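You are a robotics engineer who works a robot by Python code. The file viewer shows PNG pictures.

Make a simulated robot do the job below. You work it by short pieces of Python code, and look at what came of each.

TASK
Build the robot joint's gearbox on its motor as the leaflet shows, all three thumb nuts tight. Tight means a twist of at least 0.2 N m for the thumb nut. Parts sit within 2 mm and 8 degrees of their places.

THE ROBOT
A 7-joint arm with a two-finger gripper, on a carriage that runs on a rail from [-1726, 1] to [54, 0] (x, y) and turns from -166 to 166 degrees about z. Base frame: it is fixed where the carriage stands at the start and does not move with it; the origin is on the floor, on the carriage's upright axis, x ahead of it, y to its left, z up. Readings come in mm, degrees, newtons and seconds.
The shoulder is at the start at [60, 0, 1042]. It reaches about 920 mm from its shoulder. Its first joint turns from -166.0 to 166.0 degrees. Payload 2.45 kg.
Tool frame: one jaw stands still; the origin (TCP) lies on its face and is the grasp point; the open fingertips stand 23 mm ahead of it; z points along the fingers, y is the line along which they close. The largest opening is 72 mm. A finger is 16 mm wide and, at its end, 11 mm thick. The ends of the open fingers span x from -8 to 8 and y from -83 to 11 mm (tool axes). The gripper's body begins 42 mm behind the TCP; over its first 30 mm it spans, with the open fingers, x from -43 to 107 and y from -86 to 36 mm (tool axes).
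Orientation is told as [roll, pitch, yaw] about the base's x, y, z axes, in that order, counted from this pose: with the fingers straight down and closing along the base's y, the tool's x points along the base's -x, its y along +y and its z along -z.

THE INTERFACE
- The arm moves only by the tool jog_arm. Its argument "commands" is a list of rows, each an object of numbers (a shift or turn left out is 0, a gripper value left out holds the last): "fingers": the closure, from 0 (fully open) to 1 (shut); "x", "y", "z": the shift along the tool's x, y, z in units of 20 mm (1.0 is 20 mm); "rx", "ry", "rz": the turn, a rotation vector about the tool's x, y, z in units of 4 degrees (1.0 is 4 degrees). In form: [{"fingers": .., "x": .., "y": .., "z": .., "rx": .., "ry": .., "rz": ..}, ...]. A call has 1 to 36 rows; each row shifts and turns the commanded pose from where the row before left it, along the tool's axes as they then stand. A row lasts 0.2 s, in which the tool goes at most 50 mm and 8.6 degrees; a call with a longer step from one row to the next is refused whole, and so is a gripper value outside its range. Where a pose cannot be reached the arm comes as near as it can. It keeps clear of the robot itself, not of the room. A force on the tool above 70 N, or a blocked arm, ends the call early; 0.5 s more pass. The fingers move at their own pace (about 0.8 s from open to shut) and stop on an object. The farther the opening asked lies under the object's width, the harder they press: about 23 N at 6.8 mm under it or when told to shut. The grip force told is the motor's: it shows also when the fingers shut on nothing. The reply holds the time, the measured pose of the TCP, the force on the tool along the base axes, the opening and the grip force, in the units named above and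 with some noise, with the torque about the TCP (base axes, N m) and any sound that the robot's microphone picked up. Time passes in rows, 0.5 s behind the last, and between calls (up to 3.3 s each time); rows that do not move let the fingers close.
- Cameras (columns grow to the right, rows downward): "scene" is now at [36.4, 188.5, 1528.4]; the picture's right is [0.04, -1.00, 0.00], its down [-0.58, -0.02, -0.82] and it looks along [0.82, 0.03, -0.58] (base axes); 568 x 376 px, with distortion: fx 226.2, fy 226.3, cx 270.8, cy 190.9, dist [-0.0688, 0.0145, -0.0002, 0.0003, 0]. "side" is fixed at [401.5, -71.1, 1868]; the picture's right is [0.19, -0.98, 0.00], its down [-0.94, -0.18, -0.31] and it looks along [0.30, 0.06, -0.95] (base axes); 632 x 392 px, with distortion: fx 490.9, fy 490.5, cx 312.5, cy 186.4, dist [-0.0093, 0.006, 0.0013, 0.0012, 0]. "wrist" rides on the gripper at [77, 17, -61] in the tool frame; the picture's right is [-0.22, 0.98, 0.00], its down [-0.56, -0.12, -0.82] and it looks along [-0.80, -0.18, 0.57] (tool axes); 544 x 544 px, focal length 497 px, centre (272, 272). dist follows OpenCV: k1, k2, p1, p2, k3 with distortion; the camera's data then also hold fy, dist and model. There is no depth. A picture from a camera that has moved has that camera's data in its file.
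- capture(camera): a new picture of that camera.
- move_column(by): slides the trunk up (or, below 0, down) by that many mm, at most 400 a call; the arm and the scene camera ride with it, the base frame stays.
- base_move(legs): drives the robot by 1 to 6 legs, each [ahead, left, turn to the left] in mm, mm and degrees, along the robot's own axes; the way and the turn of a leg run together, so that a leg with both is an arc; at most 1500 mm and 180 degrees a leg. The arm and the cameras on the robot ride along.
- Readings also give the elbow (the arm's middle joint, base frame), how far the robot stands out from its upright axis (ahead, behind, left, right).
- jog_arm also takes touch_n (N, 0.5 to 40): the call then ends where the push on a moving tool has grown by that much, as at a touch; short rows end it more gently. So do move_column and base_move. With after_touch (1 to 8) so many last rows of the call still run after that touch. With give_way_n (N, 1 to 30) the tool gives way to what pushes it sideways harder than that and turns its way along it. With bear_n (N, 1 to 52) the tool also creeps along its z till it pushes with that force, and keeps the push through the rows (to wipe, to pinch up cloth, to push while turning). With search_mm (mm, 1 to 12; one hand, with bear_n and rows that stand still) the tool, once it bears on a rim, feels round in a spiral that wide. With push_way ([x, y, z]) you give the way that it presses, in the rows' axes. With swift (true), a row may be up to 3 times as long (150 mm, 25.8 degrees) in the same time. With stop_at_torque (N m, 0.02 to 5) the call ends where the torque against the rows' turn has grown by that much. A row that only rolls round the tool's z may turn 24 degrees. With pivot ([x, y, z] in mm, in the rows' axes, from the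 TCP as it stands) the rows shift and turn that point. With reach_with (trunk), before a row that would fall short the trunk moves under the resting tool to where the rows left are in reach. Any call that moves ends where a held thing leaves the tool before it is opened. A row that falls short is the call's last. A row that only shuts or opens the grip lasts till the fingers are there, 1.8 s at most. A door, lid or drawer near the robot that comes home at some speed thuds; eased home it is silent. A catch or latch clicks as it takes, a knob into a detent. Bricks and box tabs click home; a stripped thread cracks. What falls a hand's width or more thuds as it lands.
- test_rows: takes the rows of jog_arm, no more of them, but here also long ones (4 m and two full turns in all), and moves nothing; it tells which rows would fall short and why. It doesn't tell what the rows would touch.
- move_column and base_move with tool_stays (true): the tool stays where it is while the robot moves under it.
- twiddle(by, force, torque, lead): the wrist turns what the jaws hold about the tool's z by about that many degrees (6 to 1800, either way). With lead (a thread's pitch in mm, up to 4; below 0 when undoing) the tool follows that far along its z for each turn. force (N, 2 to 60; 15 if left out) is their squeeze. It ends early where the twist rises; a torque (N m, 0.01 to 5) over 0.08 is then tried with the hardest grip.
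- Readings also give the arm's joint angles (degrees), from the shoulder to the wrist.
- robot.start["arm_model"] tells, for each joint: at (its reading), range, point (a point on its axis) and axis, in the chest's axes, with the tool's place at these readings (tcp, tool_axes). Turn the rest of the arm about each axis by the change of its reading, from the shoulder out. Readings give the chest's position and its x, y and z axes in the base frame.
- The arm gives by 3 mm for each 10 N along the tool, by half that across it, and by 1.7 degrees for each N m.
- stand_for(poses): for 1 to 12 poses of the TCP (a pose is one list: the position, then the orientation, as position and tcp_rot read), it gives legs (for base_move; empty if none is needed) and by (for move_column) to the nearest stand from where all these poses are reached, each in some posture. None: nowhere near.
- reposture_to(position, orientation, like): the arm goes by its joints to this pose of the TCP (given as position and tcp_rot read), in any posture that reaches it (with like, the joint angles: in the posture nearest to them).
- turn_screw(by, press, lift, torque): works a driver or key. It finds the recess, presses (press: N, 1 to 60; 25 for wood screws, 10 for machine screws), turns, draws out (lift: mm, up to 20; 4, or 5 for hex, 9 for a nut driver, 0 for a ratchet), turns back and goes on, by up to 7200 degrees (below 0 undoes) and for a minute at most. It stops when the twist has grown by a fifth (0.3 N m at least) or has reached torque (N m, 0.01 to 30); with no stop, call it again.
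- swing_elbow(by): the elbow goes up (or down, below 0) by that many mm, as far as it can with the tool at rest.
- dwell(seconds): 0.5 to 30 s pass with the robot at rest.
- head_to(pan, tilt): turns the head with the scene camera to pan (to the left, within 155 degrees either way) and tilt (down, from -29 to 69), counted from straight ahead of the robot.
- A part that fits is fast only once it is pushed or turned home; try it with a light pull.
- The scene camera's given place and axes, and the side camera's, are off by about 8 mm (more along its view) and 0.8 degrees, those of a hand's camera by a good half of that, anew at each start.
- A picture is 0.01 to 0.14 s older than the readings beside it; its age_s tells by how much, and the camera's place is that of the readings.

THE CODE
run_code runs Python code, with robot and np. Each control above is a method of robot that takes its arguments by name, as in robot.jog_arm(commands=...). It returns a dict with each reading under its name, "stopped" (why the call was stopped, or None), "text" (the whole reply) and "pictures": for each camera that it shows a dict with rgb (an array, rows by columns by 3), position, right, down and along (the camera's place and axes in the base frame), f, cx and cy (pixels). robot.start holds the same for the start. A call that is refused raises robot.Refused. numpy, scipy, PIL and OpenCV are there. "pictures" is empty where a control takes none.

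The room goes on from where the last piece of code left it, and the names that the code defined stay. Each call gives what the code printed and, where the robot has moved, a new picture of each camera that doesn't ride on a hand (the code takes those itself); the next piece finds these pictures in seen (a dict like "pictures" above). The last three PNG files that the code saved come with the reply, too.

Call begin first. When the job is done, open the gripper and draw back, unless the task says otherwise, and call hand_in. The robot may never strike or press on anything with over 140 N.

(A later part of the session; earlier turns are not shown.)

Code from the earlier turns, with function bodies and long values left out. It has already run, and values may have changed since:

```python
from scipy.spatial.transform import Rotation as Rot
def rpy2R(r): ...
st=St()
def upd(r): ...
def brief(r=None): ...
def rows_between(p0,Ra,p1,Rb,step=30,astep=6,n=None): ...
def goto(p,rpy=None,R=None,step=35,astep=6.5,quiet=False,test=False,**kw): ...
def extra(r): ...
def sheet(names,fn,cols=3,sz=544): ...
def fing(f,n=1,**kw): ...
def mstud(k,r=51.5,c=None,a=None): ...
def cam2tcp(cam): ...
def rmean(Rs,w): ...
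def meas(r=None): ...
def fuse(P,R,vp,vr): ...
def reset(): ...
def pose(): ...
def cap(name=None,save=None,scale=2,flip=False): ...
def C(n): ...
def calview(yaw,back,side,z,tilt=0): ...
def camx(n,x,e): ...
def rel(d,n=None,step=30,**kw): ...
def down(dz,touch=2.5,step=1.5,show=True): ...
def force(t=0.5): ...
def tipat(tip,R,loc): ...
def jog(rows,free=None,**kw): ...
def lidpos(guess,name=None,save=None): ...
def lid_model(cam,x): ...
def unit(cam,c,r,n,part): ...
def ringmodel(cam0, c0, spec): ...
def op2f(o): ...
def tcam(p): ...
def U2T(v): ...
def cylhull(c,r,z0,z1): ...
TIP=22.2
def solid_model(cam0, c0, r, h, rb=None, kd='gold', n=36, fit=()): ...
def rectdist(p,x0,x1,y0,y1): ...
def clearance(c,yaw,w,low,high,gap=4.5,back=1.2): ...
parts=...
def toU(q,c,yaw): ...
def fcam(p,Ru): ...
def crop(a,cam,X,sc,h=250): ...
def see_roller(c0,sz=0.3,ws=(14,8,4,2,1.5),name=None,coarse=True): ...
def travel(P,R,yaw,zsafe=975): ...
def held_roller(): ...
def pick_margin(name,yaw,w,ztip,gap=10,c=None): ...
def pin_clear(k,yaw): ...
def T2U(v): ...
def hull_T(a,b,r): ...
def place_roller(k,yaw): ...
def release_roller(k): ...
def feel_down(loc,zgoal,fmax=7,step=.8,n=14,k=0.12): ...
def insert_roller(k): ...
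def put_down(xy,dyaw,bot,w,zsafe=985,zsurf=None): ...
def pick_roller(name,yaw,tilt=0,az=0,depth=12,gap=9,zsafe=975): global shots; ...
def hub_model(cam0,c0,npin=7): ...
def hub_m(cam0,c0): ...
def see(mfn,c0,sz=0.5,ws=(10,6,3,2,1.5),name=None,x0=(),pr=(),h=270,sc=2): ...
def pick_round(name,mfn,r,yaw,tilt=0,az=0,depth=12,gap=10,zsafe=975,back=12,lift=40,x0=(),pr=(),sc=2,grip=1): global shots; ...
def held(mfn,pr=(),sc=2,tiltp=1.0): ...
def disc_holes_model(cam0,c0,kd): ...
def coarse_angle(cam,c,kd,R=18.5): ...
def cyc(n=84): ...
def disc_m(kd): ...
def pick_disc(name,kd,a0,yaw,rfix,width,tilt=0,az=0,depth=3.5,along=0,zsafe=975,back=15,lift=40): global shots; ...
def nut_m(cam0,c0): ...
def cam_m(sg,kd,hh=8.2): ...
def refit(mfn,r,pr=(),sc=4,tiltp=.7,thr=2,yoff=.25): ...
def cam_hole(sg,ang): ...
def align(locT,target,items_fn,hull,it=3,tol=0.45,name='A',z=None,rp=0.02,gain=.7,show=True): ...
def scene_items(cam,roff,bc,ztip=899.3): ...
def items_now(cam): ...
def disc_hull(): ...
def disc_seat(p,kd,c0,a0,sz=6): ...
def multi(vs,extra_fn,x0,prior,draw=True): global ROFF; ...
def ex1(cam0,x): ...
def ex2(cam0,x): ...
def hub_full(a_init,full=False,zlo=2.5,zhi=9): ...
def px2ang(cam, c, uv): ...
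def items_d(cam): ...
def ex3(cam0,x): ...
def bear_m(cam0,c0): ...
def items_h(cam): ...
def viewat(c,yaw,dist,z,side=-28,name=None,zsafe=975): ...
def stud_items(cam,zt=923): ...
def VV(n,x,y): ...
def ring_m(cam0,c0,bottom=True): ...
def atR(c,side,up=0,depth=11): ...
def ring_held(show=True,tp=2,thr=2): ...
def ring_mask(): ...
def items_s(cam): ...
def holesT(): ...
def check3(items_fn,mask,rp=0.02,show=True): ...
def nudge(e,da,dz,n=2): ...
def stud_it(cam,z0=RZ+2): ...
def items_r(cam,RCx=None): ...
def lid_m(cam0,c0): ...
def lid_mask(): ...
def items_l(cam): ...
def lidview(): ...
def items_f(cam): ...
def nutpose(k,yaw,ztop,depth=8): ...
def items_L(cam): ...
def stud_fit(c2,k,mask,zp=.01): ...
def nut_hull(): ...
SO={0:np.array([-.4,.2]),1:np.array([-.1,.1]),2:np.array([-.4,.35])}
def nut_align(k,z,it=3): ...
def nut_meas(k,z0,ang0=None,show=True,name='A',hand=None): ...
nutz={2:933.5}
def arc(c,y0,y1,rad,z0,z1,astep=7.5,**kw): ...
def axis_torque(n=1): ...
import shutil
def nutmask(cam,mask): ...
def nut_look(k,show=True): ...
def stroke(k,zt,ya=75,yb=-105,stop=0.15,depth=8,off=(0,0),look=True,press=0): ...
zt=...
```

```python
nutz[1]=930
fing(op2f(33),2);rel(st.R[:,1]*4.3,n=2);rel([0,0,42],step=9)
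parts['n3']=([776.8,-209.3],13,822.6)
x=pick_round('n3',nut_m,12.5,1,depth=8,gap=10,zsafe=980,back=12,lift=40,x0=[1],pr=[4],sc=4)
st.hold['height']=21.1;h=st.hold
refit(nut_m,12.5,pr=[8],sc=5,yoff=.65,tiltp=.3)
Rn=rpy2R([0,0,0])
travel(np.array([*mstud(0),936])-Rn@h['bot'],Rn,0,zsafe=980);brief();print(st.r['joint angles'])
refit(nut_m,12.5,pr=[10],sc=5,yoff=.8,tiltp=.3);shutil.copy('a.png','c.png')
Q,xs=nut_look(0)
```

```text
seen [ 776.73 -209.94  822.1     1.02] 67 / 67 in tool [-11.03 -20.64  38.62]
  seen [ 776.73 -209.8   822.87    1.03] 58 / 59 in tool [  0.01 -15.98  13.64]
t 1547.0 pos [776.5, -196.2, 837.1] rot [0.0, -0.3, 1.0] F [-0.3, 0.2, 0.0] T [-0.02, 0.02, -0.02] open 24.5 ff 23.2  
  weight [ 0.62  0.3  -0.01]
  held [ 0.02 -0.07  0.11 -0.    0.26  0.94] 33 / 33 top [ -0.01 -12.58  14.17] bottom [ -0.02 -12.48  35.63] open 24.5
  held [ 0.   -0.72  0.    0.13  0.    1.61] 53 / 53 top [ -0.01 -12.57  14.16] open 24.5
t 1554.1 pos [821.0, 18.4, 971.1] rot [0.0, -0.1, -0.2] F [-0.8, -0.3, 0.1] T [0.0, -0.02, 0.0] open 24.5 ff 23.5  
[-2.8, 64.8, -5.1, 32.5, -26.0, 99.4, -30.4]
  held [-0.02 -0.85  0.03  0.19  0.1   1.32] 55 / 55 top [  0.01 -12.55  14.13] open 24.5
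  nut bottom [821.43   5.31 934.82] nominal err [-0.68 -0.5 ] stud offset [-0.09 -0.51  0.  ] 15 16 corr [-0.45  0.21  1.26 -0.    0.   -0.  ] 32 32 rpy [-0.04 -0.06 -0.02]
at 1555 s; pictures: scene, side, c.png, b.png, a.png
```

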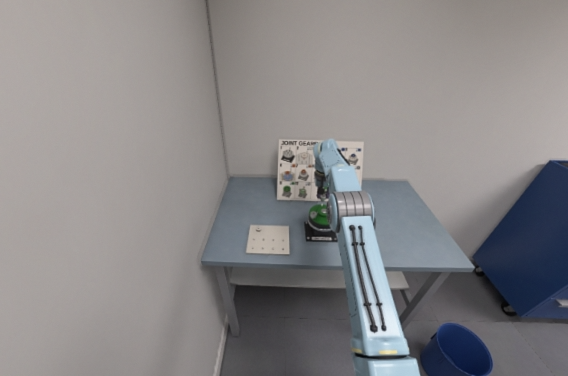

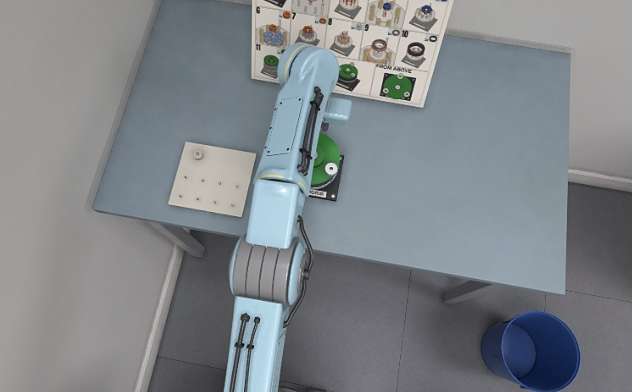

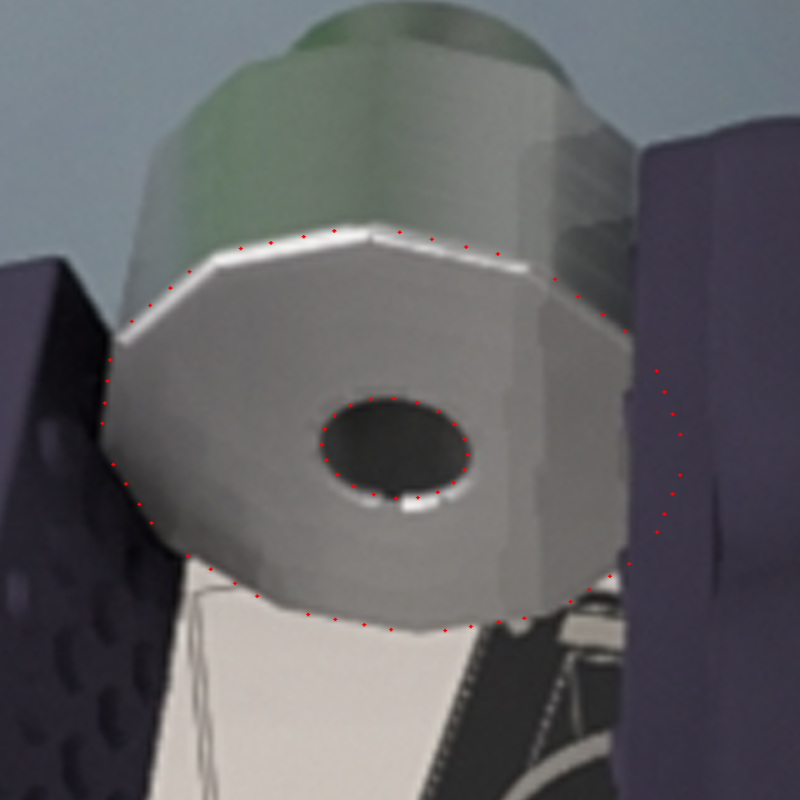

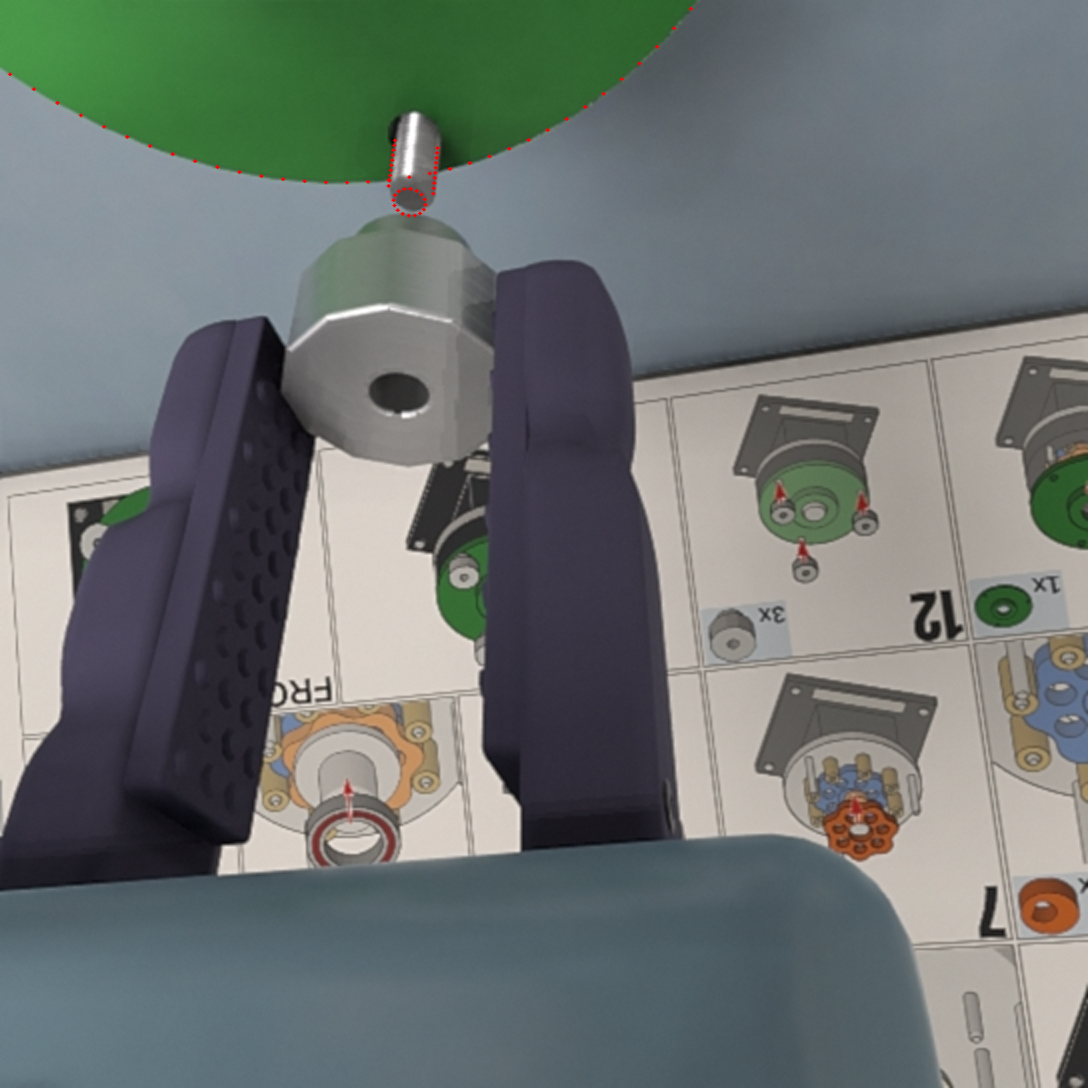

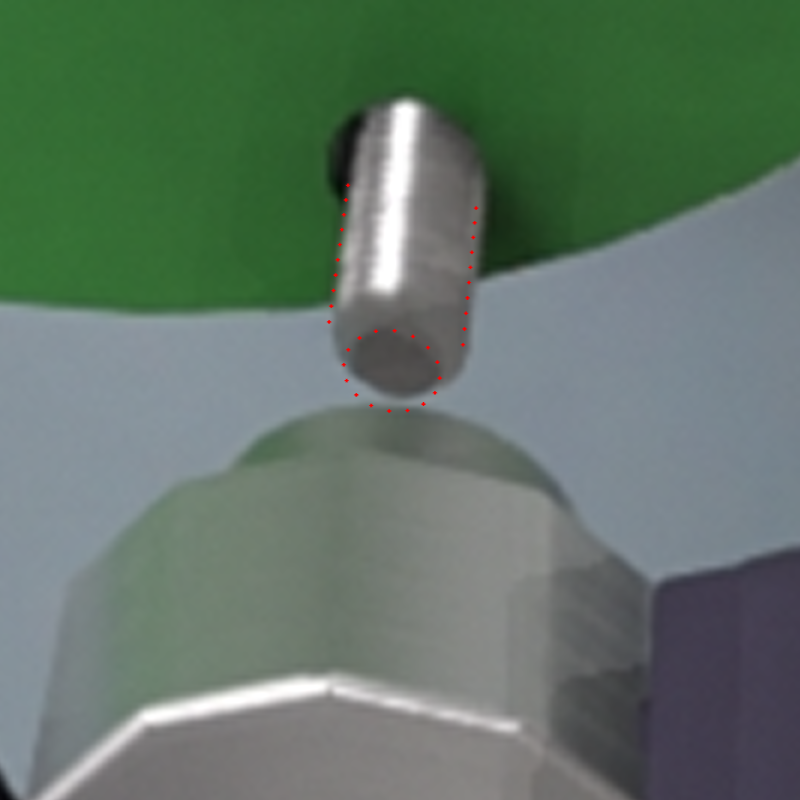

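```python
SO[0]=np.array([-.45,-.1])
Q,e=nut_align(0,924.7,2)
if np.linalg.norm(e)>.8: Q,e=nut_align(0,924.7,2)
print(force())
r=down(14,touch=3,step=.6);print(force(),st.r['torque'])
Q,xs=nut_look(0)
```

```text
nut bottom [821.43   5.3  934.81] nominal err [-0.67 -0.49] stud offset [-0.04 -0.5   0.  ] 14 17 corr [-0.44  0.23  1.27 -0.    0.   -0.  ] 32 32 rpy [-0.04 -0.06 -0.02]
    err [-1.12 -0.59]
  nut bottom [819.09   3.91 924.76] nominal err [1.66 0.89] stud offset [-0.02 -0.06  0.  ] 2 2 corr [ 1.08  0.55  0.35 -0.    0.   -0.  ] 34 34 rpy [-0.04 -0.06 -0.05]
    err [1.21 0.79]
  nut bottom [819.09   3.9  924.66] nominal err [1.66 0.91] stud offset [-0.03 -0.07  0.  ] 2 2 corr [ 0.11 -0.07  0.48 -0.    0.    0.  ] 34 34 rpy [-0.04 -0.06 -0.05]
    err [1.21 0.81]
  nut bottom [820.08   4.95 924.47] nominal err [ 0.68 -0.14] stud offset [-0.03 -0.08  0.  ] 1 1 corr [ 0.2  -0.34  0.54 -0.    0.    0.  ] 35 35 rpy [-0.04 -0.06 -0.04]
    err [ 0.23 -0.24]
[-0.13  0.08 -0.17]
t 1563.7 pos [819.0, 17.5, 949.8] rot [0.0, -0.1, -0.2] F [-0.7, -0.6, 0.3] T [0.0, 0.01, 0.01] open 24.5 ff 23.2 STOP stopped in row 21: the force on the tool changed by as much as was asked; the commanded pose now lies on the row's line, as far along as the tool got
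   >> stopped in row 21: the force on the tool changed by as much as was asked; the commanded pose now lies on the row's line, as far along as the tool got
[ 0.2  -0.56  0.39] [-0.04, -0.02, -0.03]
  nut bottom [820.15   4.62 913.28] nominal err [0.6  0.19] stud offset [0. 0. 0.] 0 0 corr [-0.35  0.36  1.08 -0.    0.   -0.  ] 32 32 rpy [-0.05 -0.08 -0.14]
at 1565 s; pictures: scene, side, b.png, a.png
```

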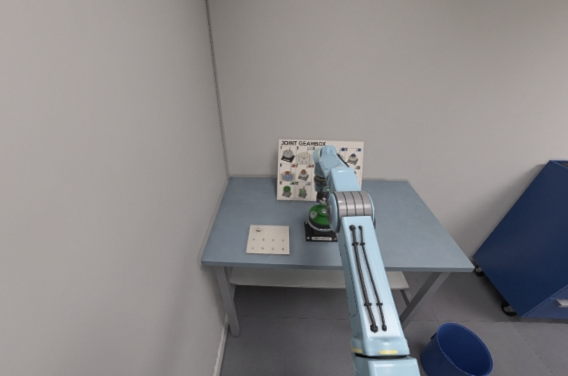

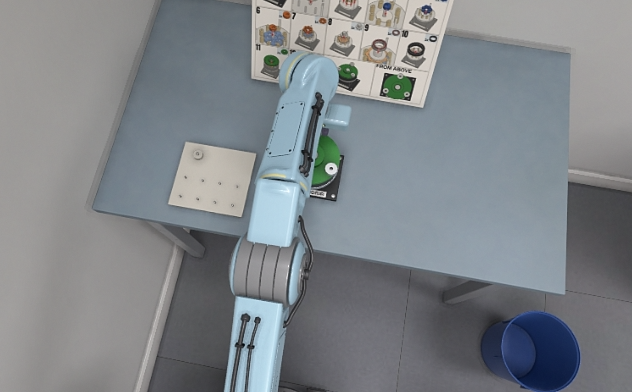

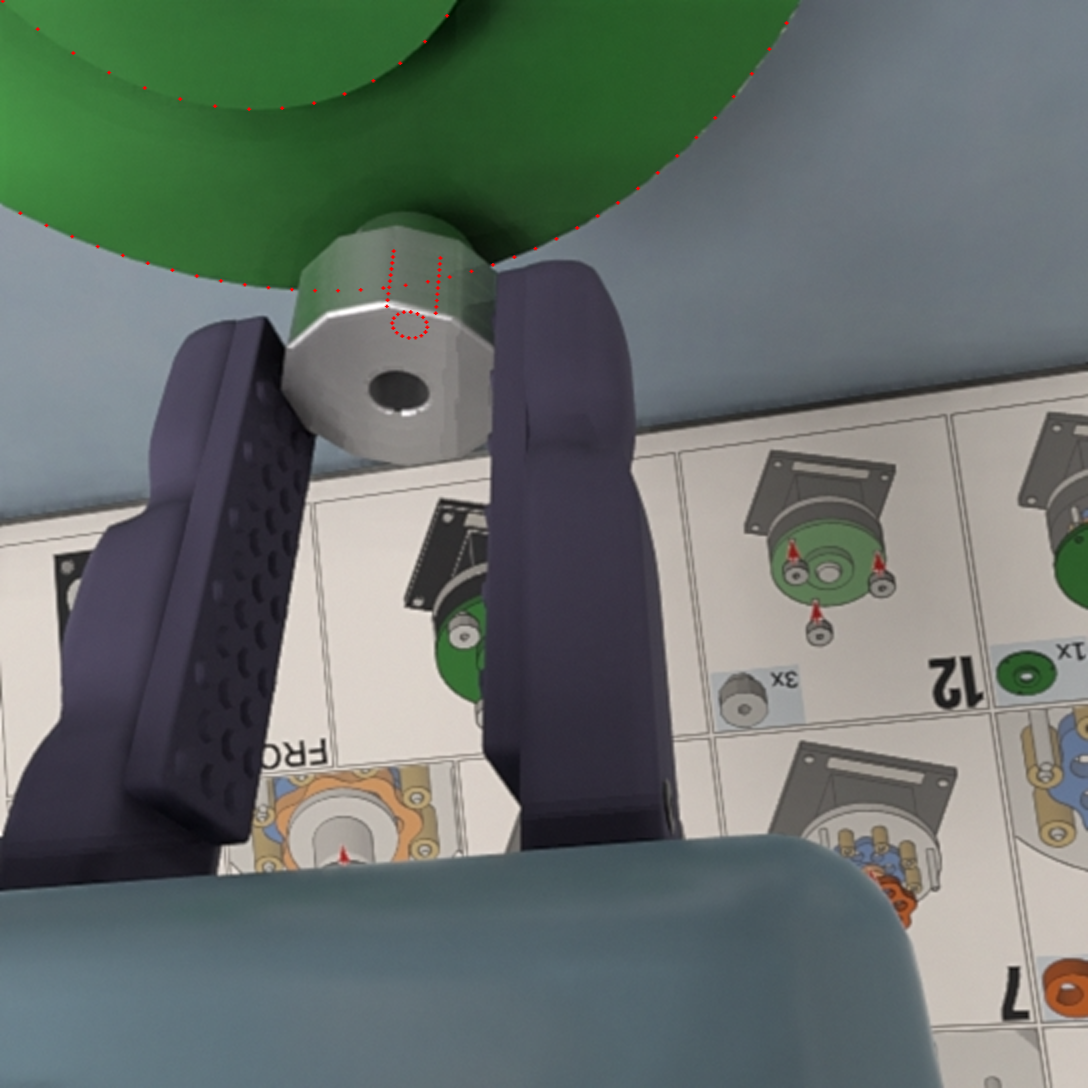

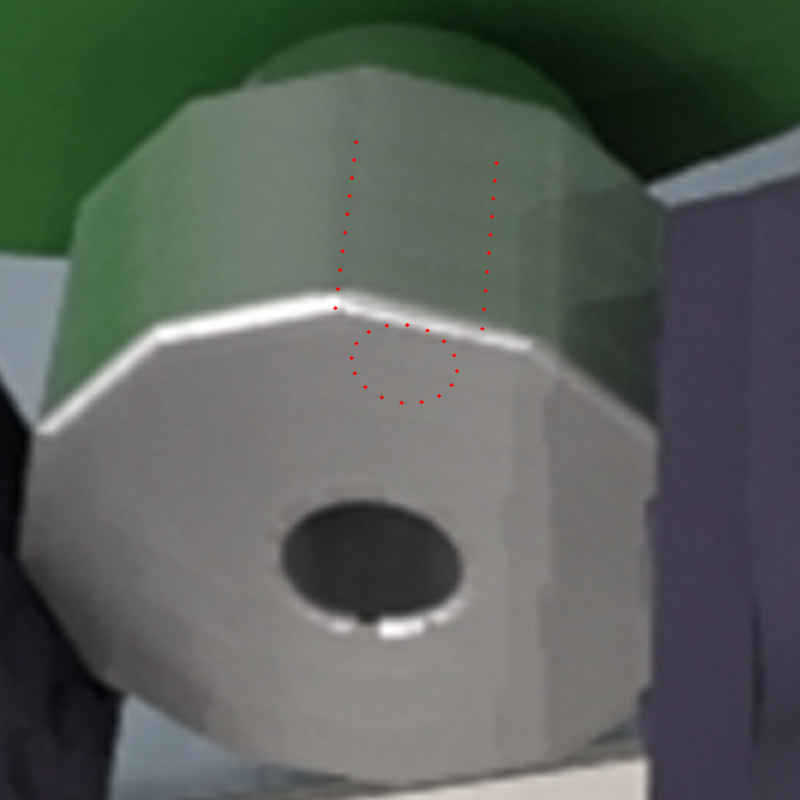

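```python
nutz[0]=934;zt=933.9
for i in range(10):
    r=stroke(0,max(zt,930),press=1 if i<2 else 0,stop=.15 if i<6 else .13,depth=7.3);zt-=.5
    if r['stopped'] or 'out of reach' in r['text']: break
```

```text
nut 0 [820.03   4.34 934.22  -0.07] 53 57 loc [-0.   -0.28  0.88] 53 53 in tool [  1.42 -16.07  14.54]
   top on axis 933.79 tcp z 948.8
stroke to yaw -105 open 24.1 23.0 F [3.92 0.44 2.11] [ 0.29 -1.14  2.61] T 0.048 z 947.5 q7 68.0 
  nut 0 [820.2    4.53 933.51   5.74] 52 58 loc [0.7  0.57 1.35] 54 54 in tool [ -0.9  -16.8   13.52]
   top on axis 933.32 tcp z 947.0
stroke to yaw -105 open 23.2 23.2 F [3.84 0.52 1.42] [0.54 1.75 2.37] T 0.012 z 947.9 q7 67.3 
  nut 0 [820.22   4.56 933.     5.87] 52 58 loc [-0.28 -0.34  0.97] 52 52 in tool [  0.42 -16.6   13.36]
   top on axis 932.85 tcp z 946.3
stroke to yaw -105 open 23.2 23.2 F [1.5, -0.6, 1.0] [-2.07 -3.26 -0.54] T 0.036 z 947.4 q7 67.1 
  nut 0 [820.19   4.64 932.56   6.34] 54 57 loc [-0.09 -0.05  0.89] 50 50 in tool [ -0.19 -16.11  13.66]
   top on axis 932.45 tcp z 946.2
stroke to yaw -105 open 23.3 23.3 F [1.0, -0.7, 0.3] [-7.49 -0.59 -0.2 ] T -0.010 z 945.1 q7 67.2 
  nut 0 [820.21   4.61 932.05   5.9 ] 50 53 loc [ 0.22 -0.03  0.75] 51 51 in tool [ -0.75 -15.7   14.98]
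   top on axis 931.93 tcp z 947.0
stroke to yaw -105 open 23.3 23.3 F [1.2, 0.3, -0.3] [-4.03 -0.64  0.12] T 0.030 z 946.5 q7 66.9 
  nut 0 [820.2    4.58 931.57   6.37] 51 55 loc [-0.02  0.03  0.92] 50 50 in tool [  0.31 -15.47  14.72]
   top on axis 931.42 tcp z 946.3
stroke to yaw -105 open 23.3 23.3 F [3.0, -0.4, -0.8] [-4.08  3.29 -0.09] T -0.025 z 945.5 q7 67.3 
  nut 0 [820.21   4.62 931.05   5.93] 55 58 loc [0.29 0.25 0.72] 52 52 in tool [ -0.41 -16.82  14.73]
   top on axis 930.93 tcp z 945.8
stroke to yaw -105 open 23.2 23.2 F [2.7, -0.3, 0.3] [0.41 2.12 2.77] T 0.016 z 944.7 q7 66.9 
  nut 0 [819.74   3.87 931.21   6.82] 50 53 loc [0.3 0.4 0.8] 51 51 in tool [  0.74 -15.49  13.23]
   top on axis 930.28 tcp z 944.5
stroke to yaw -105 open 23.1 23.1 F [2.6, -0.5, -0.3] [-0.34  2.43  0.46] T 0.047 z 945.1 q7 66.1 
  nut 0 [820.15   4.5  930.16   6.71] 50 55 loc [0.43 0.67 0.6 ] 53 53 in tool [ -1.22 -16.15  14.41]
   top on axis 929.93 tcp z 944.6
stroke to yaw 66 open 23.0 23.0 F [2.0, 0.1, 0.2] [-0.51 -0.82  0.33] T 0.031 z 945.1 q7 -91.0 stopped in row 3: the torque grew by the amount asked; the commanded pose is now the measured one
   >> stopped in row 3: the torque grew by the amount asked; the commanded pose is now the measured one
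at 1694 s; pictures: scene, side, b.png
```

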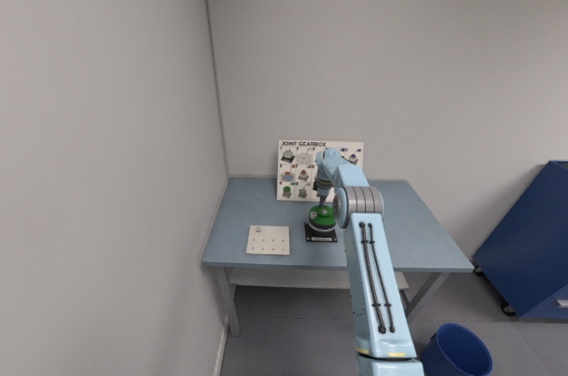

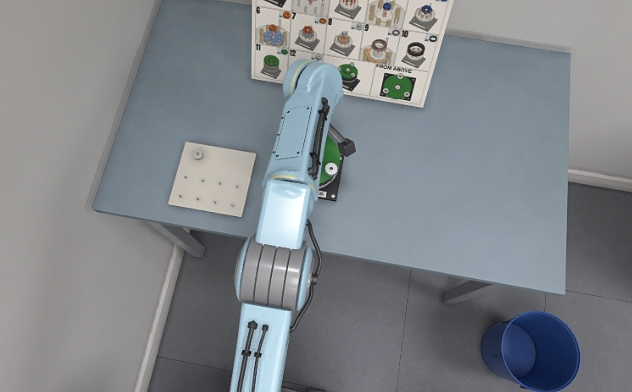

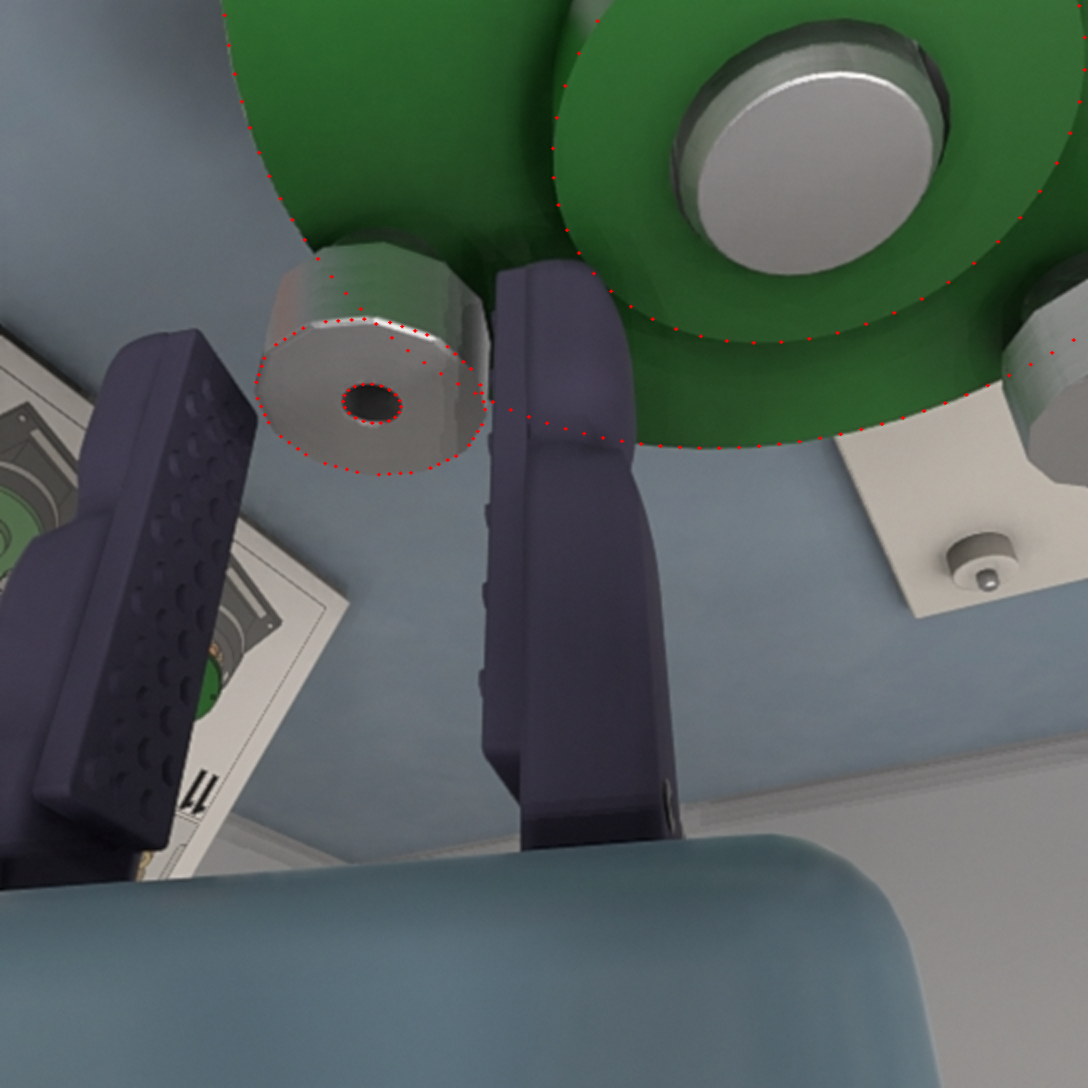

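```python
def turn_about(da,rad=11.7,n=1):
    P,R=pose();c=P-R[:,1]*rad;R1=Rot.from_euler('z',-da,degrees=True).as_matrix()@R
    r=jog(rows_between(P,R,c+R1[:,1]*rad,R1,n=n),free=True);st.yaw-=da;return r
def tighten(goal=.34,da=1.5,nmax=16):
    log=[]
    for i in range(nmax):
        r=turn_about(da);T,F=axis_torque(2);log.append(T)
        print('  yaw %.1f'%st.r['tcp_rot'][2],'T %.3f'%T,'raw',st.r['torque'][2],'F',F,'open',st.r['opening'],r['stopped'] or '');extra(r)
        if T>goal or r['stopped']: break
    return log
print(axis_torque(3))
log=tighten(nmax=8)
```

```text
(np.float64(0.024824244213066966), array([-0.45, -0.1 ,  0.1 ]))
  yaw 64.8 T 0.077 raw 0.07 F [ 0.95 -2.16  0.11] open 23.0 
  yaw 63.4 T 0.111 raw 0.1 F [0.8  0.16 0.23] open 23.0 
  yaw 62.1 T 0.077 raw 0.05 F [0.29 0.97 0.5 ] open 23.0 
  yaw 60.4 T 0.076 raw 0.06 F [ 0.22  0.14 -0.16] open 23.0 
  yaw 59.0 T 0.066 raw 0.09 F [ 0.66  0.58 -0.33] open 23.0 
  yaw 57.5 T 0.093 raw 0.08 F [0.46 0.81 0.08] open 23.0 
  yaw 56.0 T 0.081 raw 0.06 F [0.35 0.23 0.22] open 23.0 
  yaw 54.4 T 0.131 raw 0.1 F [0.32 0.31 0.33] open 23.0
at 1707 s; pictures: scene, side
```

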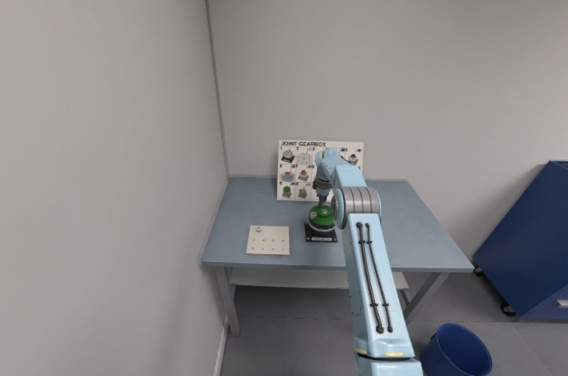

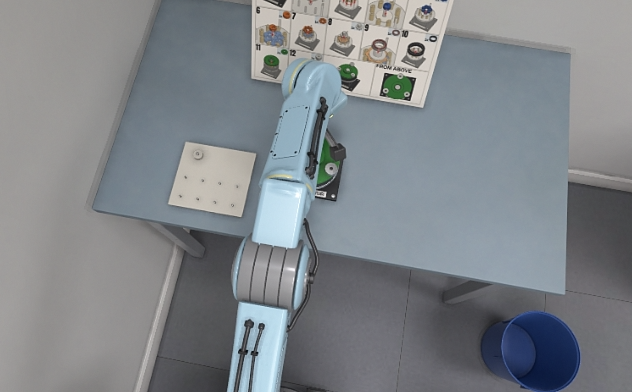

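```python
cap('t0')
log=tighten(da=3,nmax=14)
cap('t1');sheet(['t0','t1'],'a.png',2,800)
```

```text
yaw 51.5 T 0.084 raw 0.07 F [ 0.12  0.3  -0.1 ] open 23.0 
  yaw 48.5 T 0.073 raw 0.07 F [0.6  0.68 0.52] open 23.0 
  yaw 45.6 T 0.090 raw 0.1 F [ 0.26  1.   -0.11] open 23.0 
  yaw 42.6 T 0.124 raw 0.1 F [0.44 0.79 0.1 ] open 23.0 
  yaw 39.6 T 0.111 raw 0.11 F [0.61 0.08 0.27] open 23.0 
  yaw 36.4 T 0.136 raw 0.1 F [ 0.09 -0.16 -0.24] open 23.0 
  yaw 33.6 T 0.057 raw 0.08 F [ 0.53  1.   -0.18] open 23.0 
  yaw 30.4 T 0.101 raw 0.1 F [ 0.92  0.69 -0.11] open 23.0 
  yaw 27.5 T 0.085 raw 0.09 F [0.16 0.42 0.25] open 23.0 
  yaw 24.6 T 0.139 raw 0.1 F [0.08 0.53 0.25] open 23.0 
  yaw 21.5 T 0.088 raw 0.08 F [0.09 0.13 0.03] open 23.0 
  yaw 18.7 T 0.146 raw 0.13 F [ 0.11  0.44 -0.11] open 23.0 
  yaw 15.6 T 0.107 raw 0.04 F [-2.22  0.55 -0.35] open 23.0 
  yaw 12.7 T 0.148 raw 0.13 F [-2.2   0.28  0.1 ] open 23.0
at 1729 s; pictures: scene, side, a.png
```

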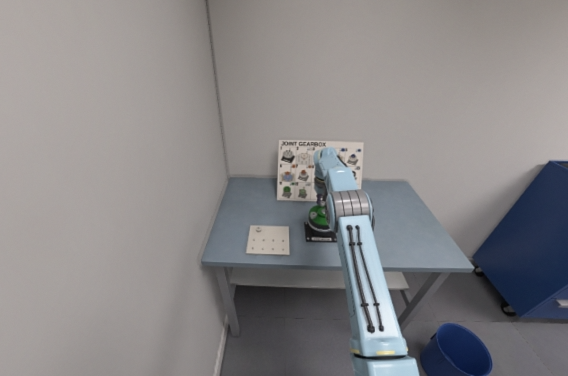

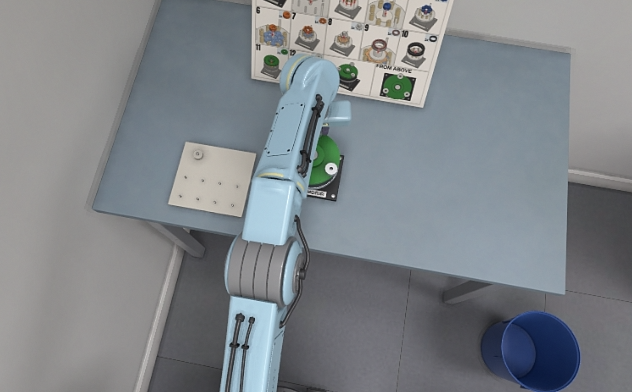

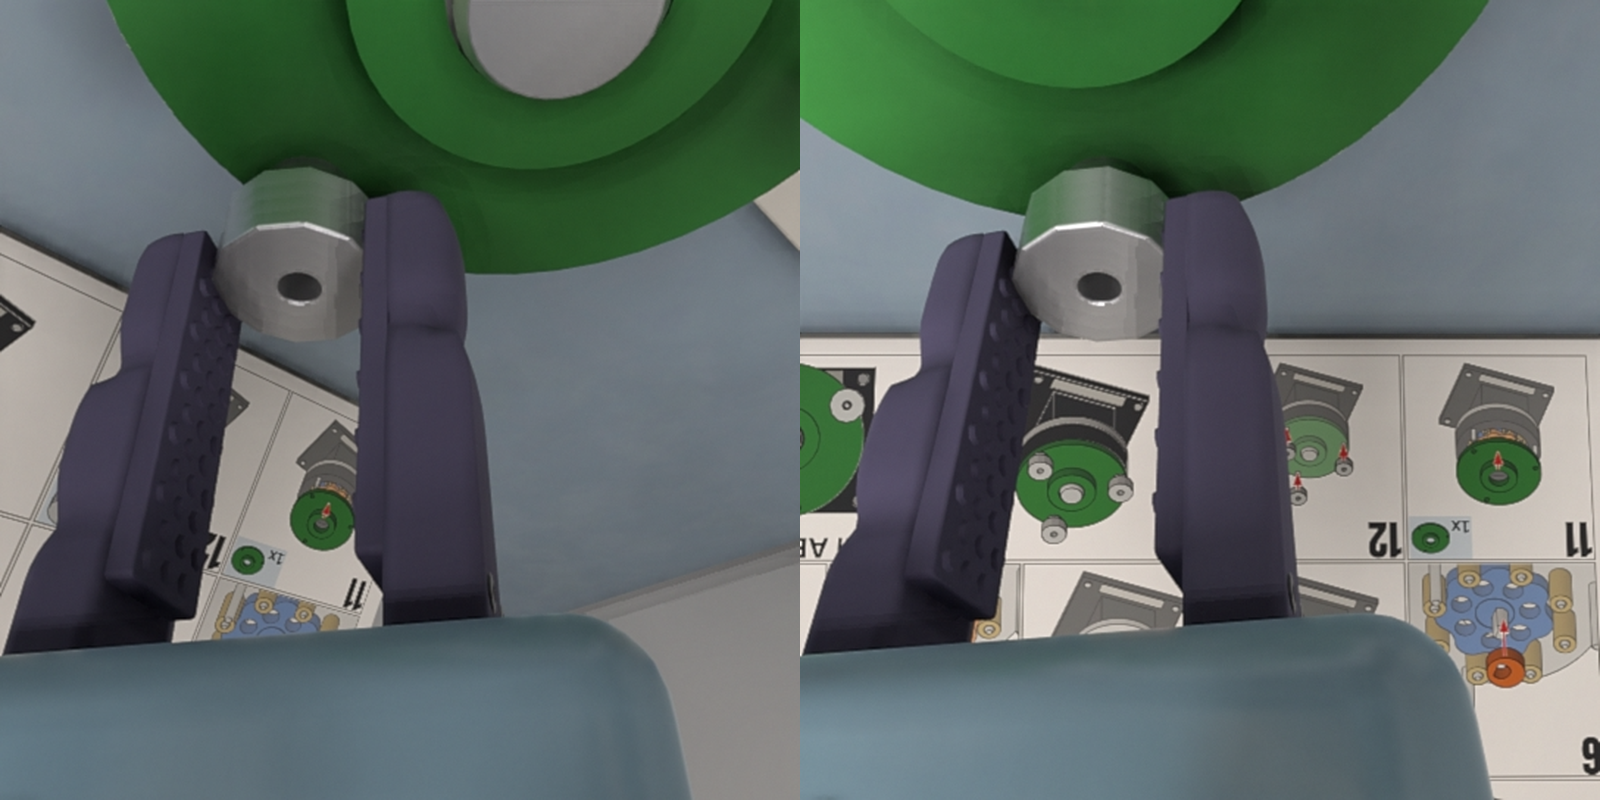

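```python
def tighten(goal=.34,da=1.5,nmax=16):
    log=[]
    for i in range(nmax):
        r=turn_about(da);t0=r['torque'][2];T,F=axis_torque(2);log.append(T)
        print('  yaw %.1f'%st.r['tcp_rot'][2],'T %.3f'%T,'first',t0,'F',F,'open',st.r['opening'],r['stopped'] or '');extra(r)
        if T>goal or r['stopped']: break
    return log
log=tighten(da=6,nmax=16)
cap('t2');sheet(['t1','t2'],'a.png',2,800)
```

```text
yaw 6.3 T 0.167 first 0.29 F [-0.82  0.44  0.36] open 23.0 
  yaw 0.5 T 0.140 first 0.29 F [-0.53  0.57  0.38] open 23.0 
  yaw -5.5 T 0.130 first 0.34 F [-0.73  0.47  0.47] open 23.0 
  yaw -11.5 T 0.153 first 0.38 F [1.38 0.35 0.08] open 23.0 
  yaw -17.5 T 0.178 first 0.38 F [-0.76  2.61  0.2 ] open 23.0 
  yaw -23.5 T 0.199 first 0.33 F [-0.12  3.17 -0.11] open 23.0 
  yaw -29.4 T 0.160 first 0.28 F [ 1.05  3.27 -0.22] open 24.1 
  yaw -35.6 T 0.132 first 0.21 F [-0.46  5.14 -0.38] open 24.5 
  yaw -41.5 T 0.162 first 0.22 F [ 3.83  5.29 -0.03] open 24.9 
  yaw -47.5 T 0.119 first 0.18 F [3.57 5.16 0.51] open 24.9 
  yaw -53.8 T -0.008 first 0.0 F [3.04 4.51 0.46] open 24.9 
  yaw -59.6 T -0.018 first -0.01 F [4.58 4.79 0.08] open 23.8 
  yaw -65.8 T -0.057 first -0.09 F [1.03 4.48 0.5 ] open 23.2 
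  yaw -71.4 T 0.117 first 0.34 F [4.05 3.57 0.17] open 23.2 
  yaw -77.6 T 0.209 first 0.35 F [4.58 3.91 0.24] open 23.5 
  yaw -83.4 T 0.181 first 0.28 F [ 8.27  3.82 -0.37] open 24.1
at 1754 s; pictures: scene, side, a.png
```

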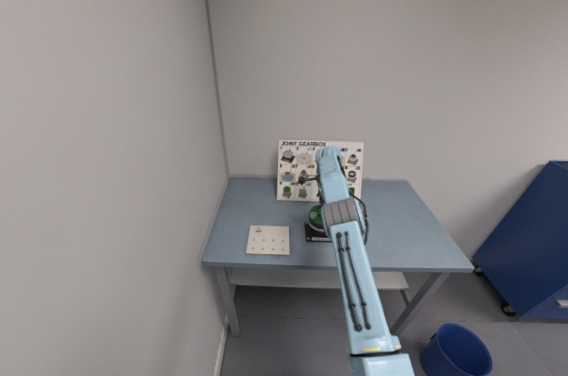

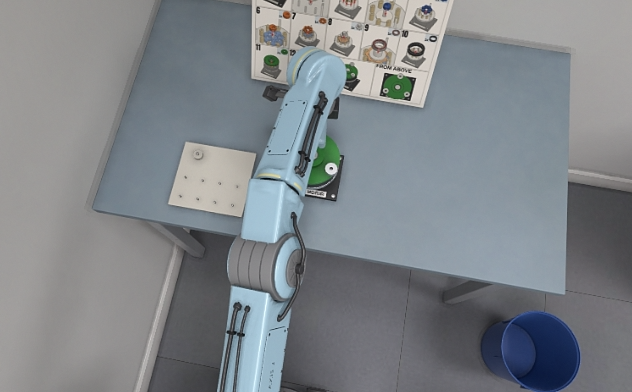

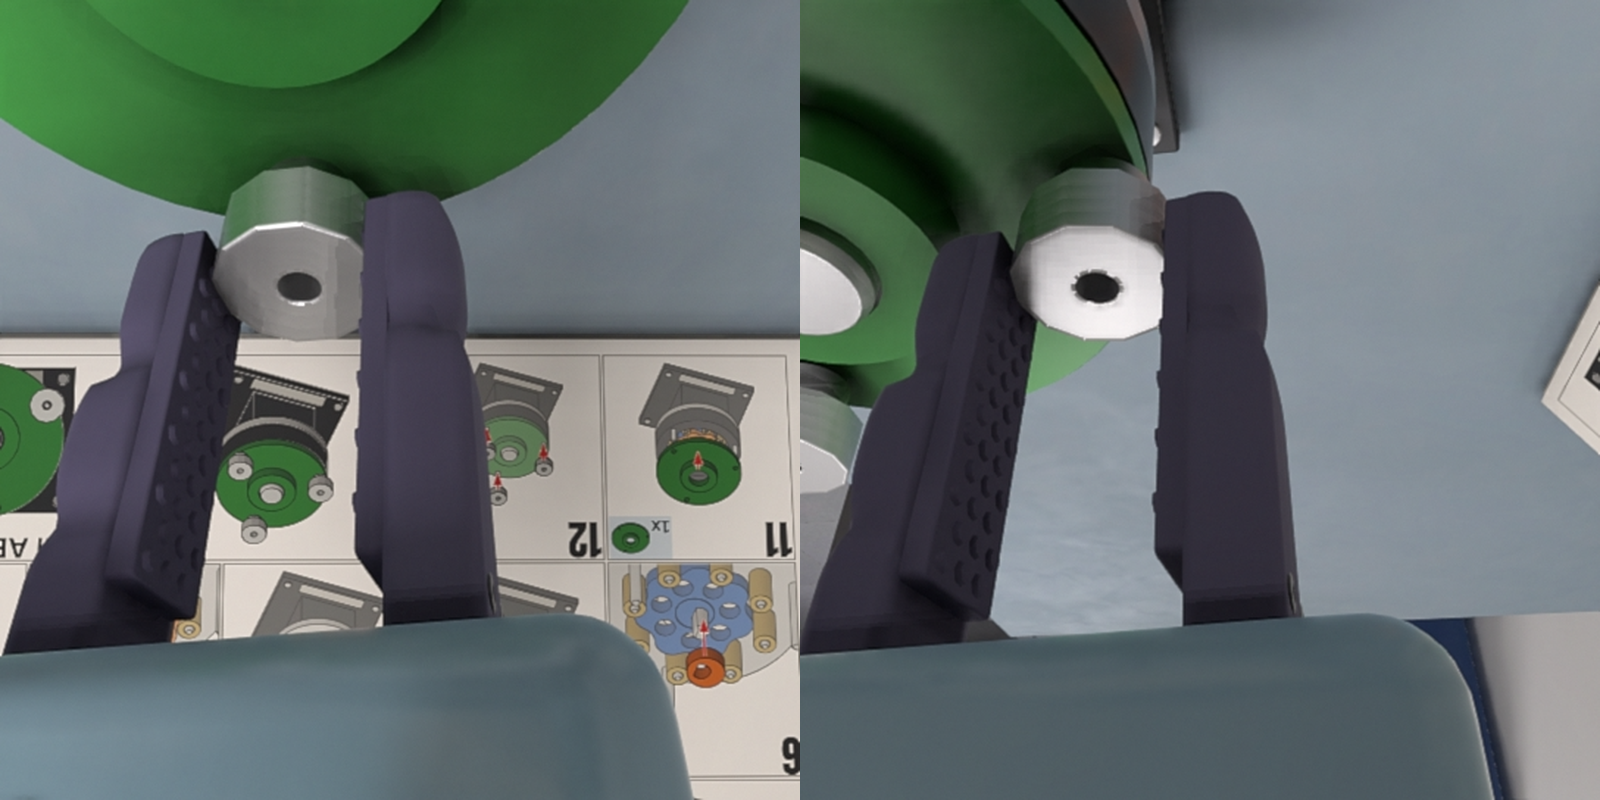

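```python
nutz[0]=930
fing(op2f(33),2);reset();rel(st.R[:,1]*4.3,n=2);rel([0,0,28],step=7)
def grip_nut(k,yaw,depth=7.5):
    c=mstud(k)+SO[k];R=rpy2R([0,0,yaw]);z=929.8-depth+TIP
    fing(op2f(36));travel(np.array([*c,z+16])+R[:,1]*17.5,R,yaw,zsafe=968)
    r=goto(np.array([*c,z])+R[:,1]*17.5,R=R,step=3,touch_n=3,quiet=True);assert not r['stopped']
    xn,P_,R_=nut_meas(k,929.9);v=xn[:3]-C('A')['position'];s=((c-xn[:2])@v[:2])/(v[:2]@v[:2]);print('   top on axis %.2f'%(xn[2]+s*v[2]),'tcp',P_,st.P)
    st.P=.5*(st.P+P_)
    goto(np.array([*c,z])+R[:,1]*12.0,R=R,quiet=True,step=2.5);fing(1,1);fing(1,2);brief()
def tighten2(k,goal=.34,da=6,nmax=28):
    c=mstud(k)+SO[k];z=st.P[2];hits=0;y=st.yaw
    for i in range(nmax):
        r=arc(c,y,y-da,11.8,z,z,free=True);y-=da
        F=np.array(r['wrist_force']);d=st.R[:,1]*0.0118;T=r['torque'][2]+d[0]*F[1]-d[1]*F[0]
        print('  yaw %.1f'%r['tcp_rot'][2],'T %.3f'%T,'raw',r['torque'][2],'F',F,'open',r['opening'],r['stopped'] or '');extra(r)
        hits+=T>goal
        if hits>=2 or r['stopped']: break
grip_nut(1,73)
tighten2(1)
```

```text
nut 1 [743.14  48.64 930.23  21.73] 54 55 loc [-0.06  0.16  1.55] 27 27 in tool [  0.37 -17.72  12.91]
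   top on axis 929.91 tcp [726.31  54.17 943.15] [726.41  54.23 944.7 ]
t 1769.4 pos [731.6, 52.9, 945.6] rot [0.4, 0.2, 72.9] F [-1.2, 2.5, 0.5] T [0.02, 0.03, 0.07] open 25.0 ff 22.9  
  yaw 67.0 T 0.039 raw 0.03 F [-4.   0.9  0.4] open 25.0 
  yaw 61.4 T 0.137 raw 0.14 F [-2.9  1.9 -0.2] open 25.0 
  yaw 55.1 T 0.229 raw 0.24 F [-1.5  2.2 -0.4] open 25.0 
  yaw 49.2 T 0.185 raw 0.19 F [-3.   3.2  0.5] open 25.0 
  yaw 43.3 T 0.191 raw 0.19 F [-2.5  2.6 -0.2] open 25.0 
  yaw 36.8 T 0.158 raw 0.14 F [-3.3  1.8 -0.1] open 25.0 
  yaw 30.7 T 0.089 raw 0.08 F [-2.4  2.5  0. ] open 25.0 
  yaw 25.0 T 0.003 raw -0.02 F [-3.8  3.5  0.1] open 23.8 
  yaw 18.9 T 0.068 raw 0.04 F [-3.4  2.5  0.3] open 23.2 
  yaw 13.3 T 0.220 raw 0.18 F [-4.   2.3  0.3] open 23.2 
  yaw 7.1 T 0.289 raw 0.27 F [-1.9  2.6  0.1] open 23.2 
  yaw 1.2 T 0.248 raw 0.22 F [-2.4  2.2  0.1] open 23.2 
  yaw -4.9 T 0.193 raw 0.17 F [-1.7  3.2 -0.2] open 23.2 
  yaw -10.8 T 0.281 raw 0.25 F [-2.1  2.9  0.3] open 23.2 
  yaw -16.3 T 0.302 raw 0.27 F [-1.7  3.7  0.1] open 23.2 
  yaw -22.5 T 0.327 raw 0.27 F [-3.8  3.4 -0.3] open 23.2 
  yaw -28.3 T 0.342 raw 0.3 F [-2.2  3.3 -0.1] open 23.2 
  yaw -34.4 T 0.339 raw 0.31 F [-0.6  3.4 -0.3] open 23.2 
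  yaw -40.5 T 0.300 raw 0.27 F [0.1 4.  0.2] open 23.2 
  yaw -46.4 T 0.422 raw 0.38 F [-0.8  4.1  0.7] open 23.2
at 1781 s; pictures: scene, side, b.png
```

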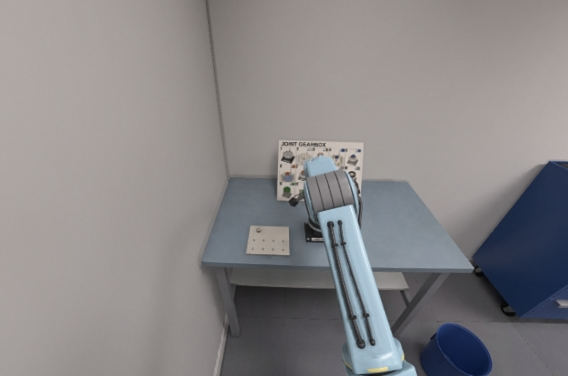

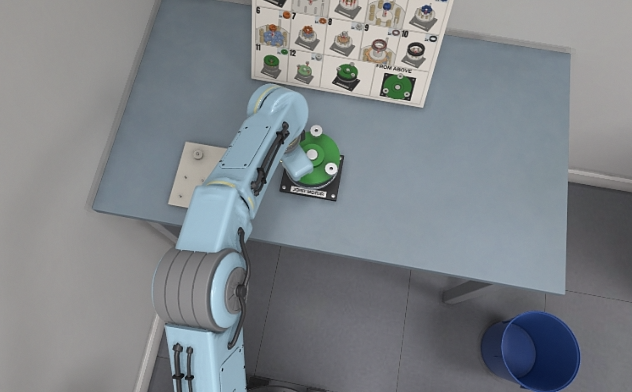

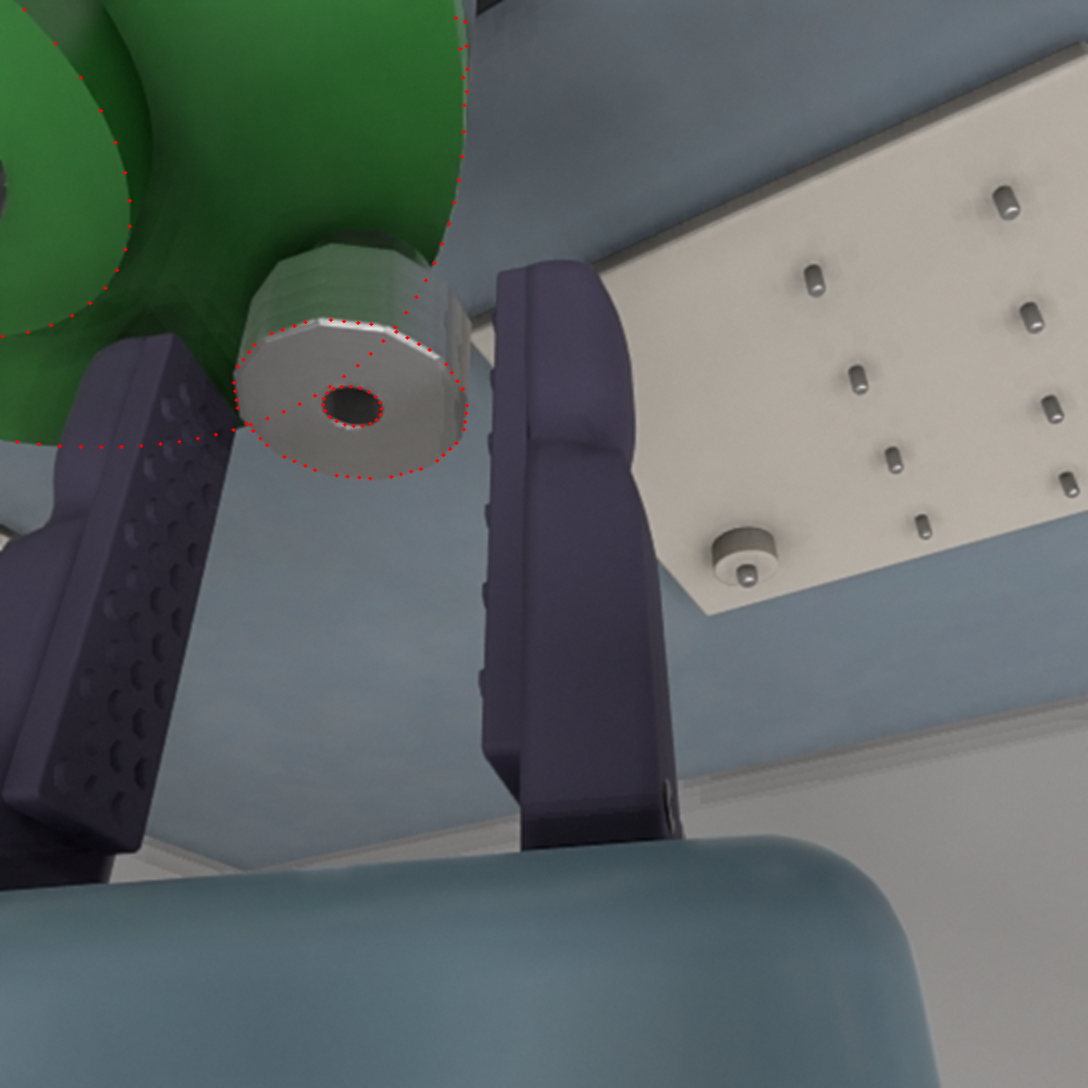

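```python
fing(op2f(33),2);reset();rel(st.R[:,1]*4.3,n=2);rel([0,0,26],step=7)
grip_nut(2,50)
tighten2(2)
```

```text
nut 2 [742.48 -40.19 930.83  -3.75] 54 57 loc [-0.38 -0.33  1.19] 74 74 in tool [  1.49 -17.24  12.76]
   top on axis 930.04 tcp [730.28 -27.93 943.59] [729.87 -28.24 944.56]
t 1793.7 pos [734.1, -33.6, 947.4] rot [-0.3, 0.0, 50.2] F [2.0, -1.2, 1.2] T [-0.02, -0.07, 0.0] open 22.9 ff 22.5  
  yaw 44.2 T 0.165 raw 0.17 F [ 2.2 -1.7  2.7] open 22.9 
  yaw 38.3 T 0.142 raw 0.14 F [ 2.1 -2.9  2.4] open 22.9 
  yaw 32.3 T 0.184 raw 0.2 F [ 3.1 -2.4  1.8] open 22.9 
  yaw 26.4 T 0.206 raw 0.24 F [ 4.  -1.7  3.1] open 22.9 
  yaw 20.3 T 0.094 raw 0.11 F [ 2.1 -1.7  2.7] open 22.9 
  yaw 14.7 T 0.251 raw 0.28 F [ 2.9 -1.5  2.6] open 22.9 
  yaw 8.6 T 0.228 raw 0.24 F [ 1.2 -1.1  3.1] open 22.9 
  yaw 2.6 T 0.225 raw 0.24 F [ 1.3 -1.3  2.2] open 22.9 
  yaw -3.5 T 0.271 raw 0.29 F [ 1.6 -0.8  2.8] open 22.9 
  yaw -9.6 T 0.330 raw 0.37 F [ 3.3 -0.8  2.1] open 22.9 
  yaw -15.5 T 0.303 raw 0.35 F [ 3.8 -1.2  0.7] open 22.9 
  yaw -21.3 T 0.306 raw 0.32 F [1.6 0.9 0.2] open 22.9 
  yaw -27.1 T 0.358 raw 0.38 F [2.9 1.4 1.4] open 22.9 
  yaw -33.5 T 0.341 raw 0.37 F [3.2 0.3 0.7] open 22.9
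at 1801 s; pictures: scene, side, b.png
```

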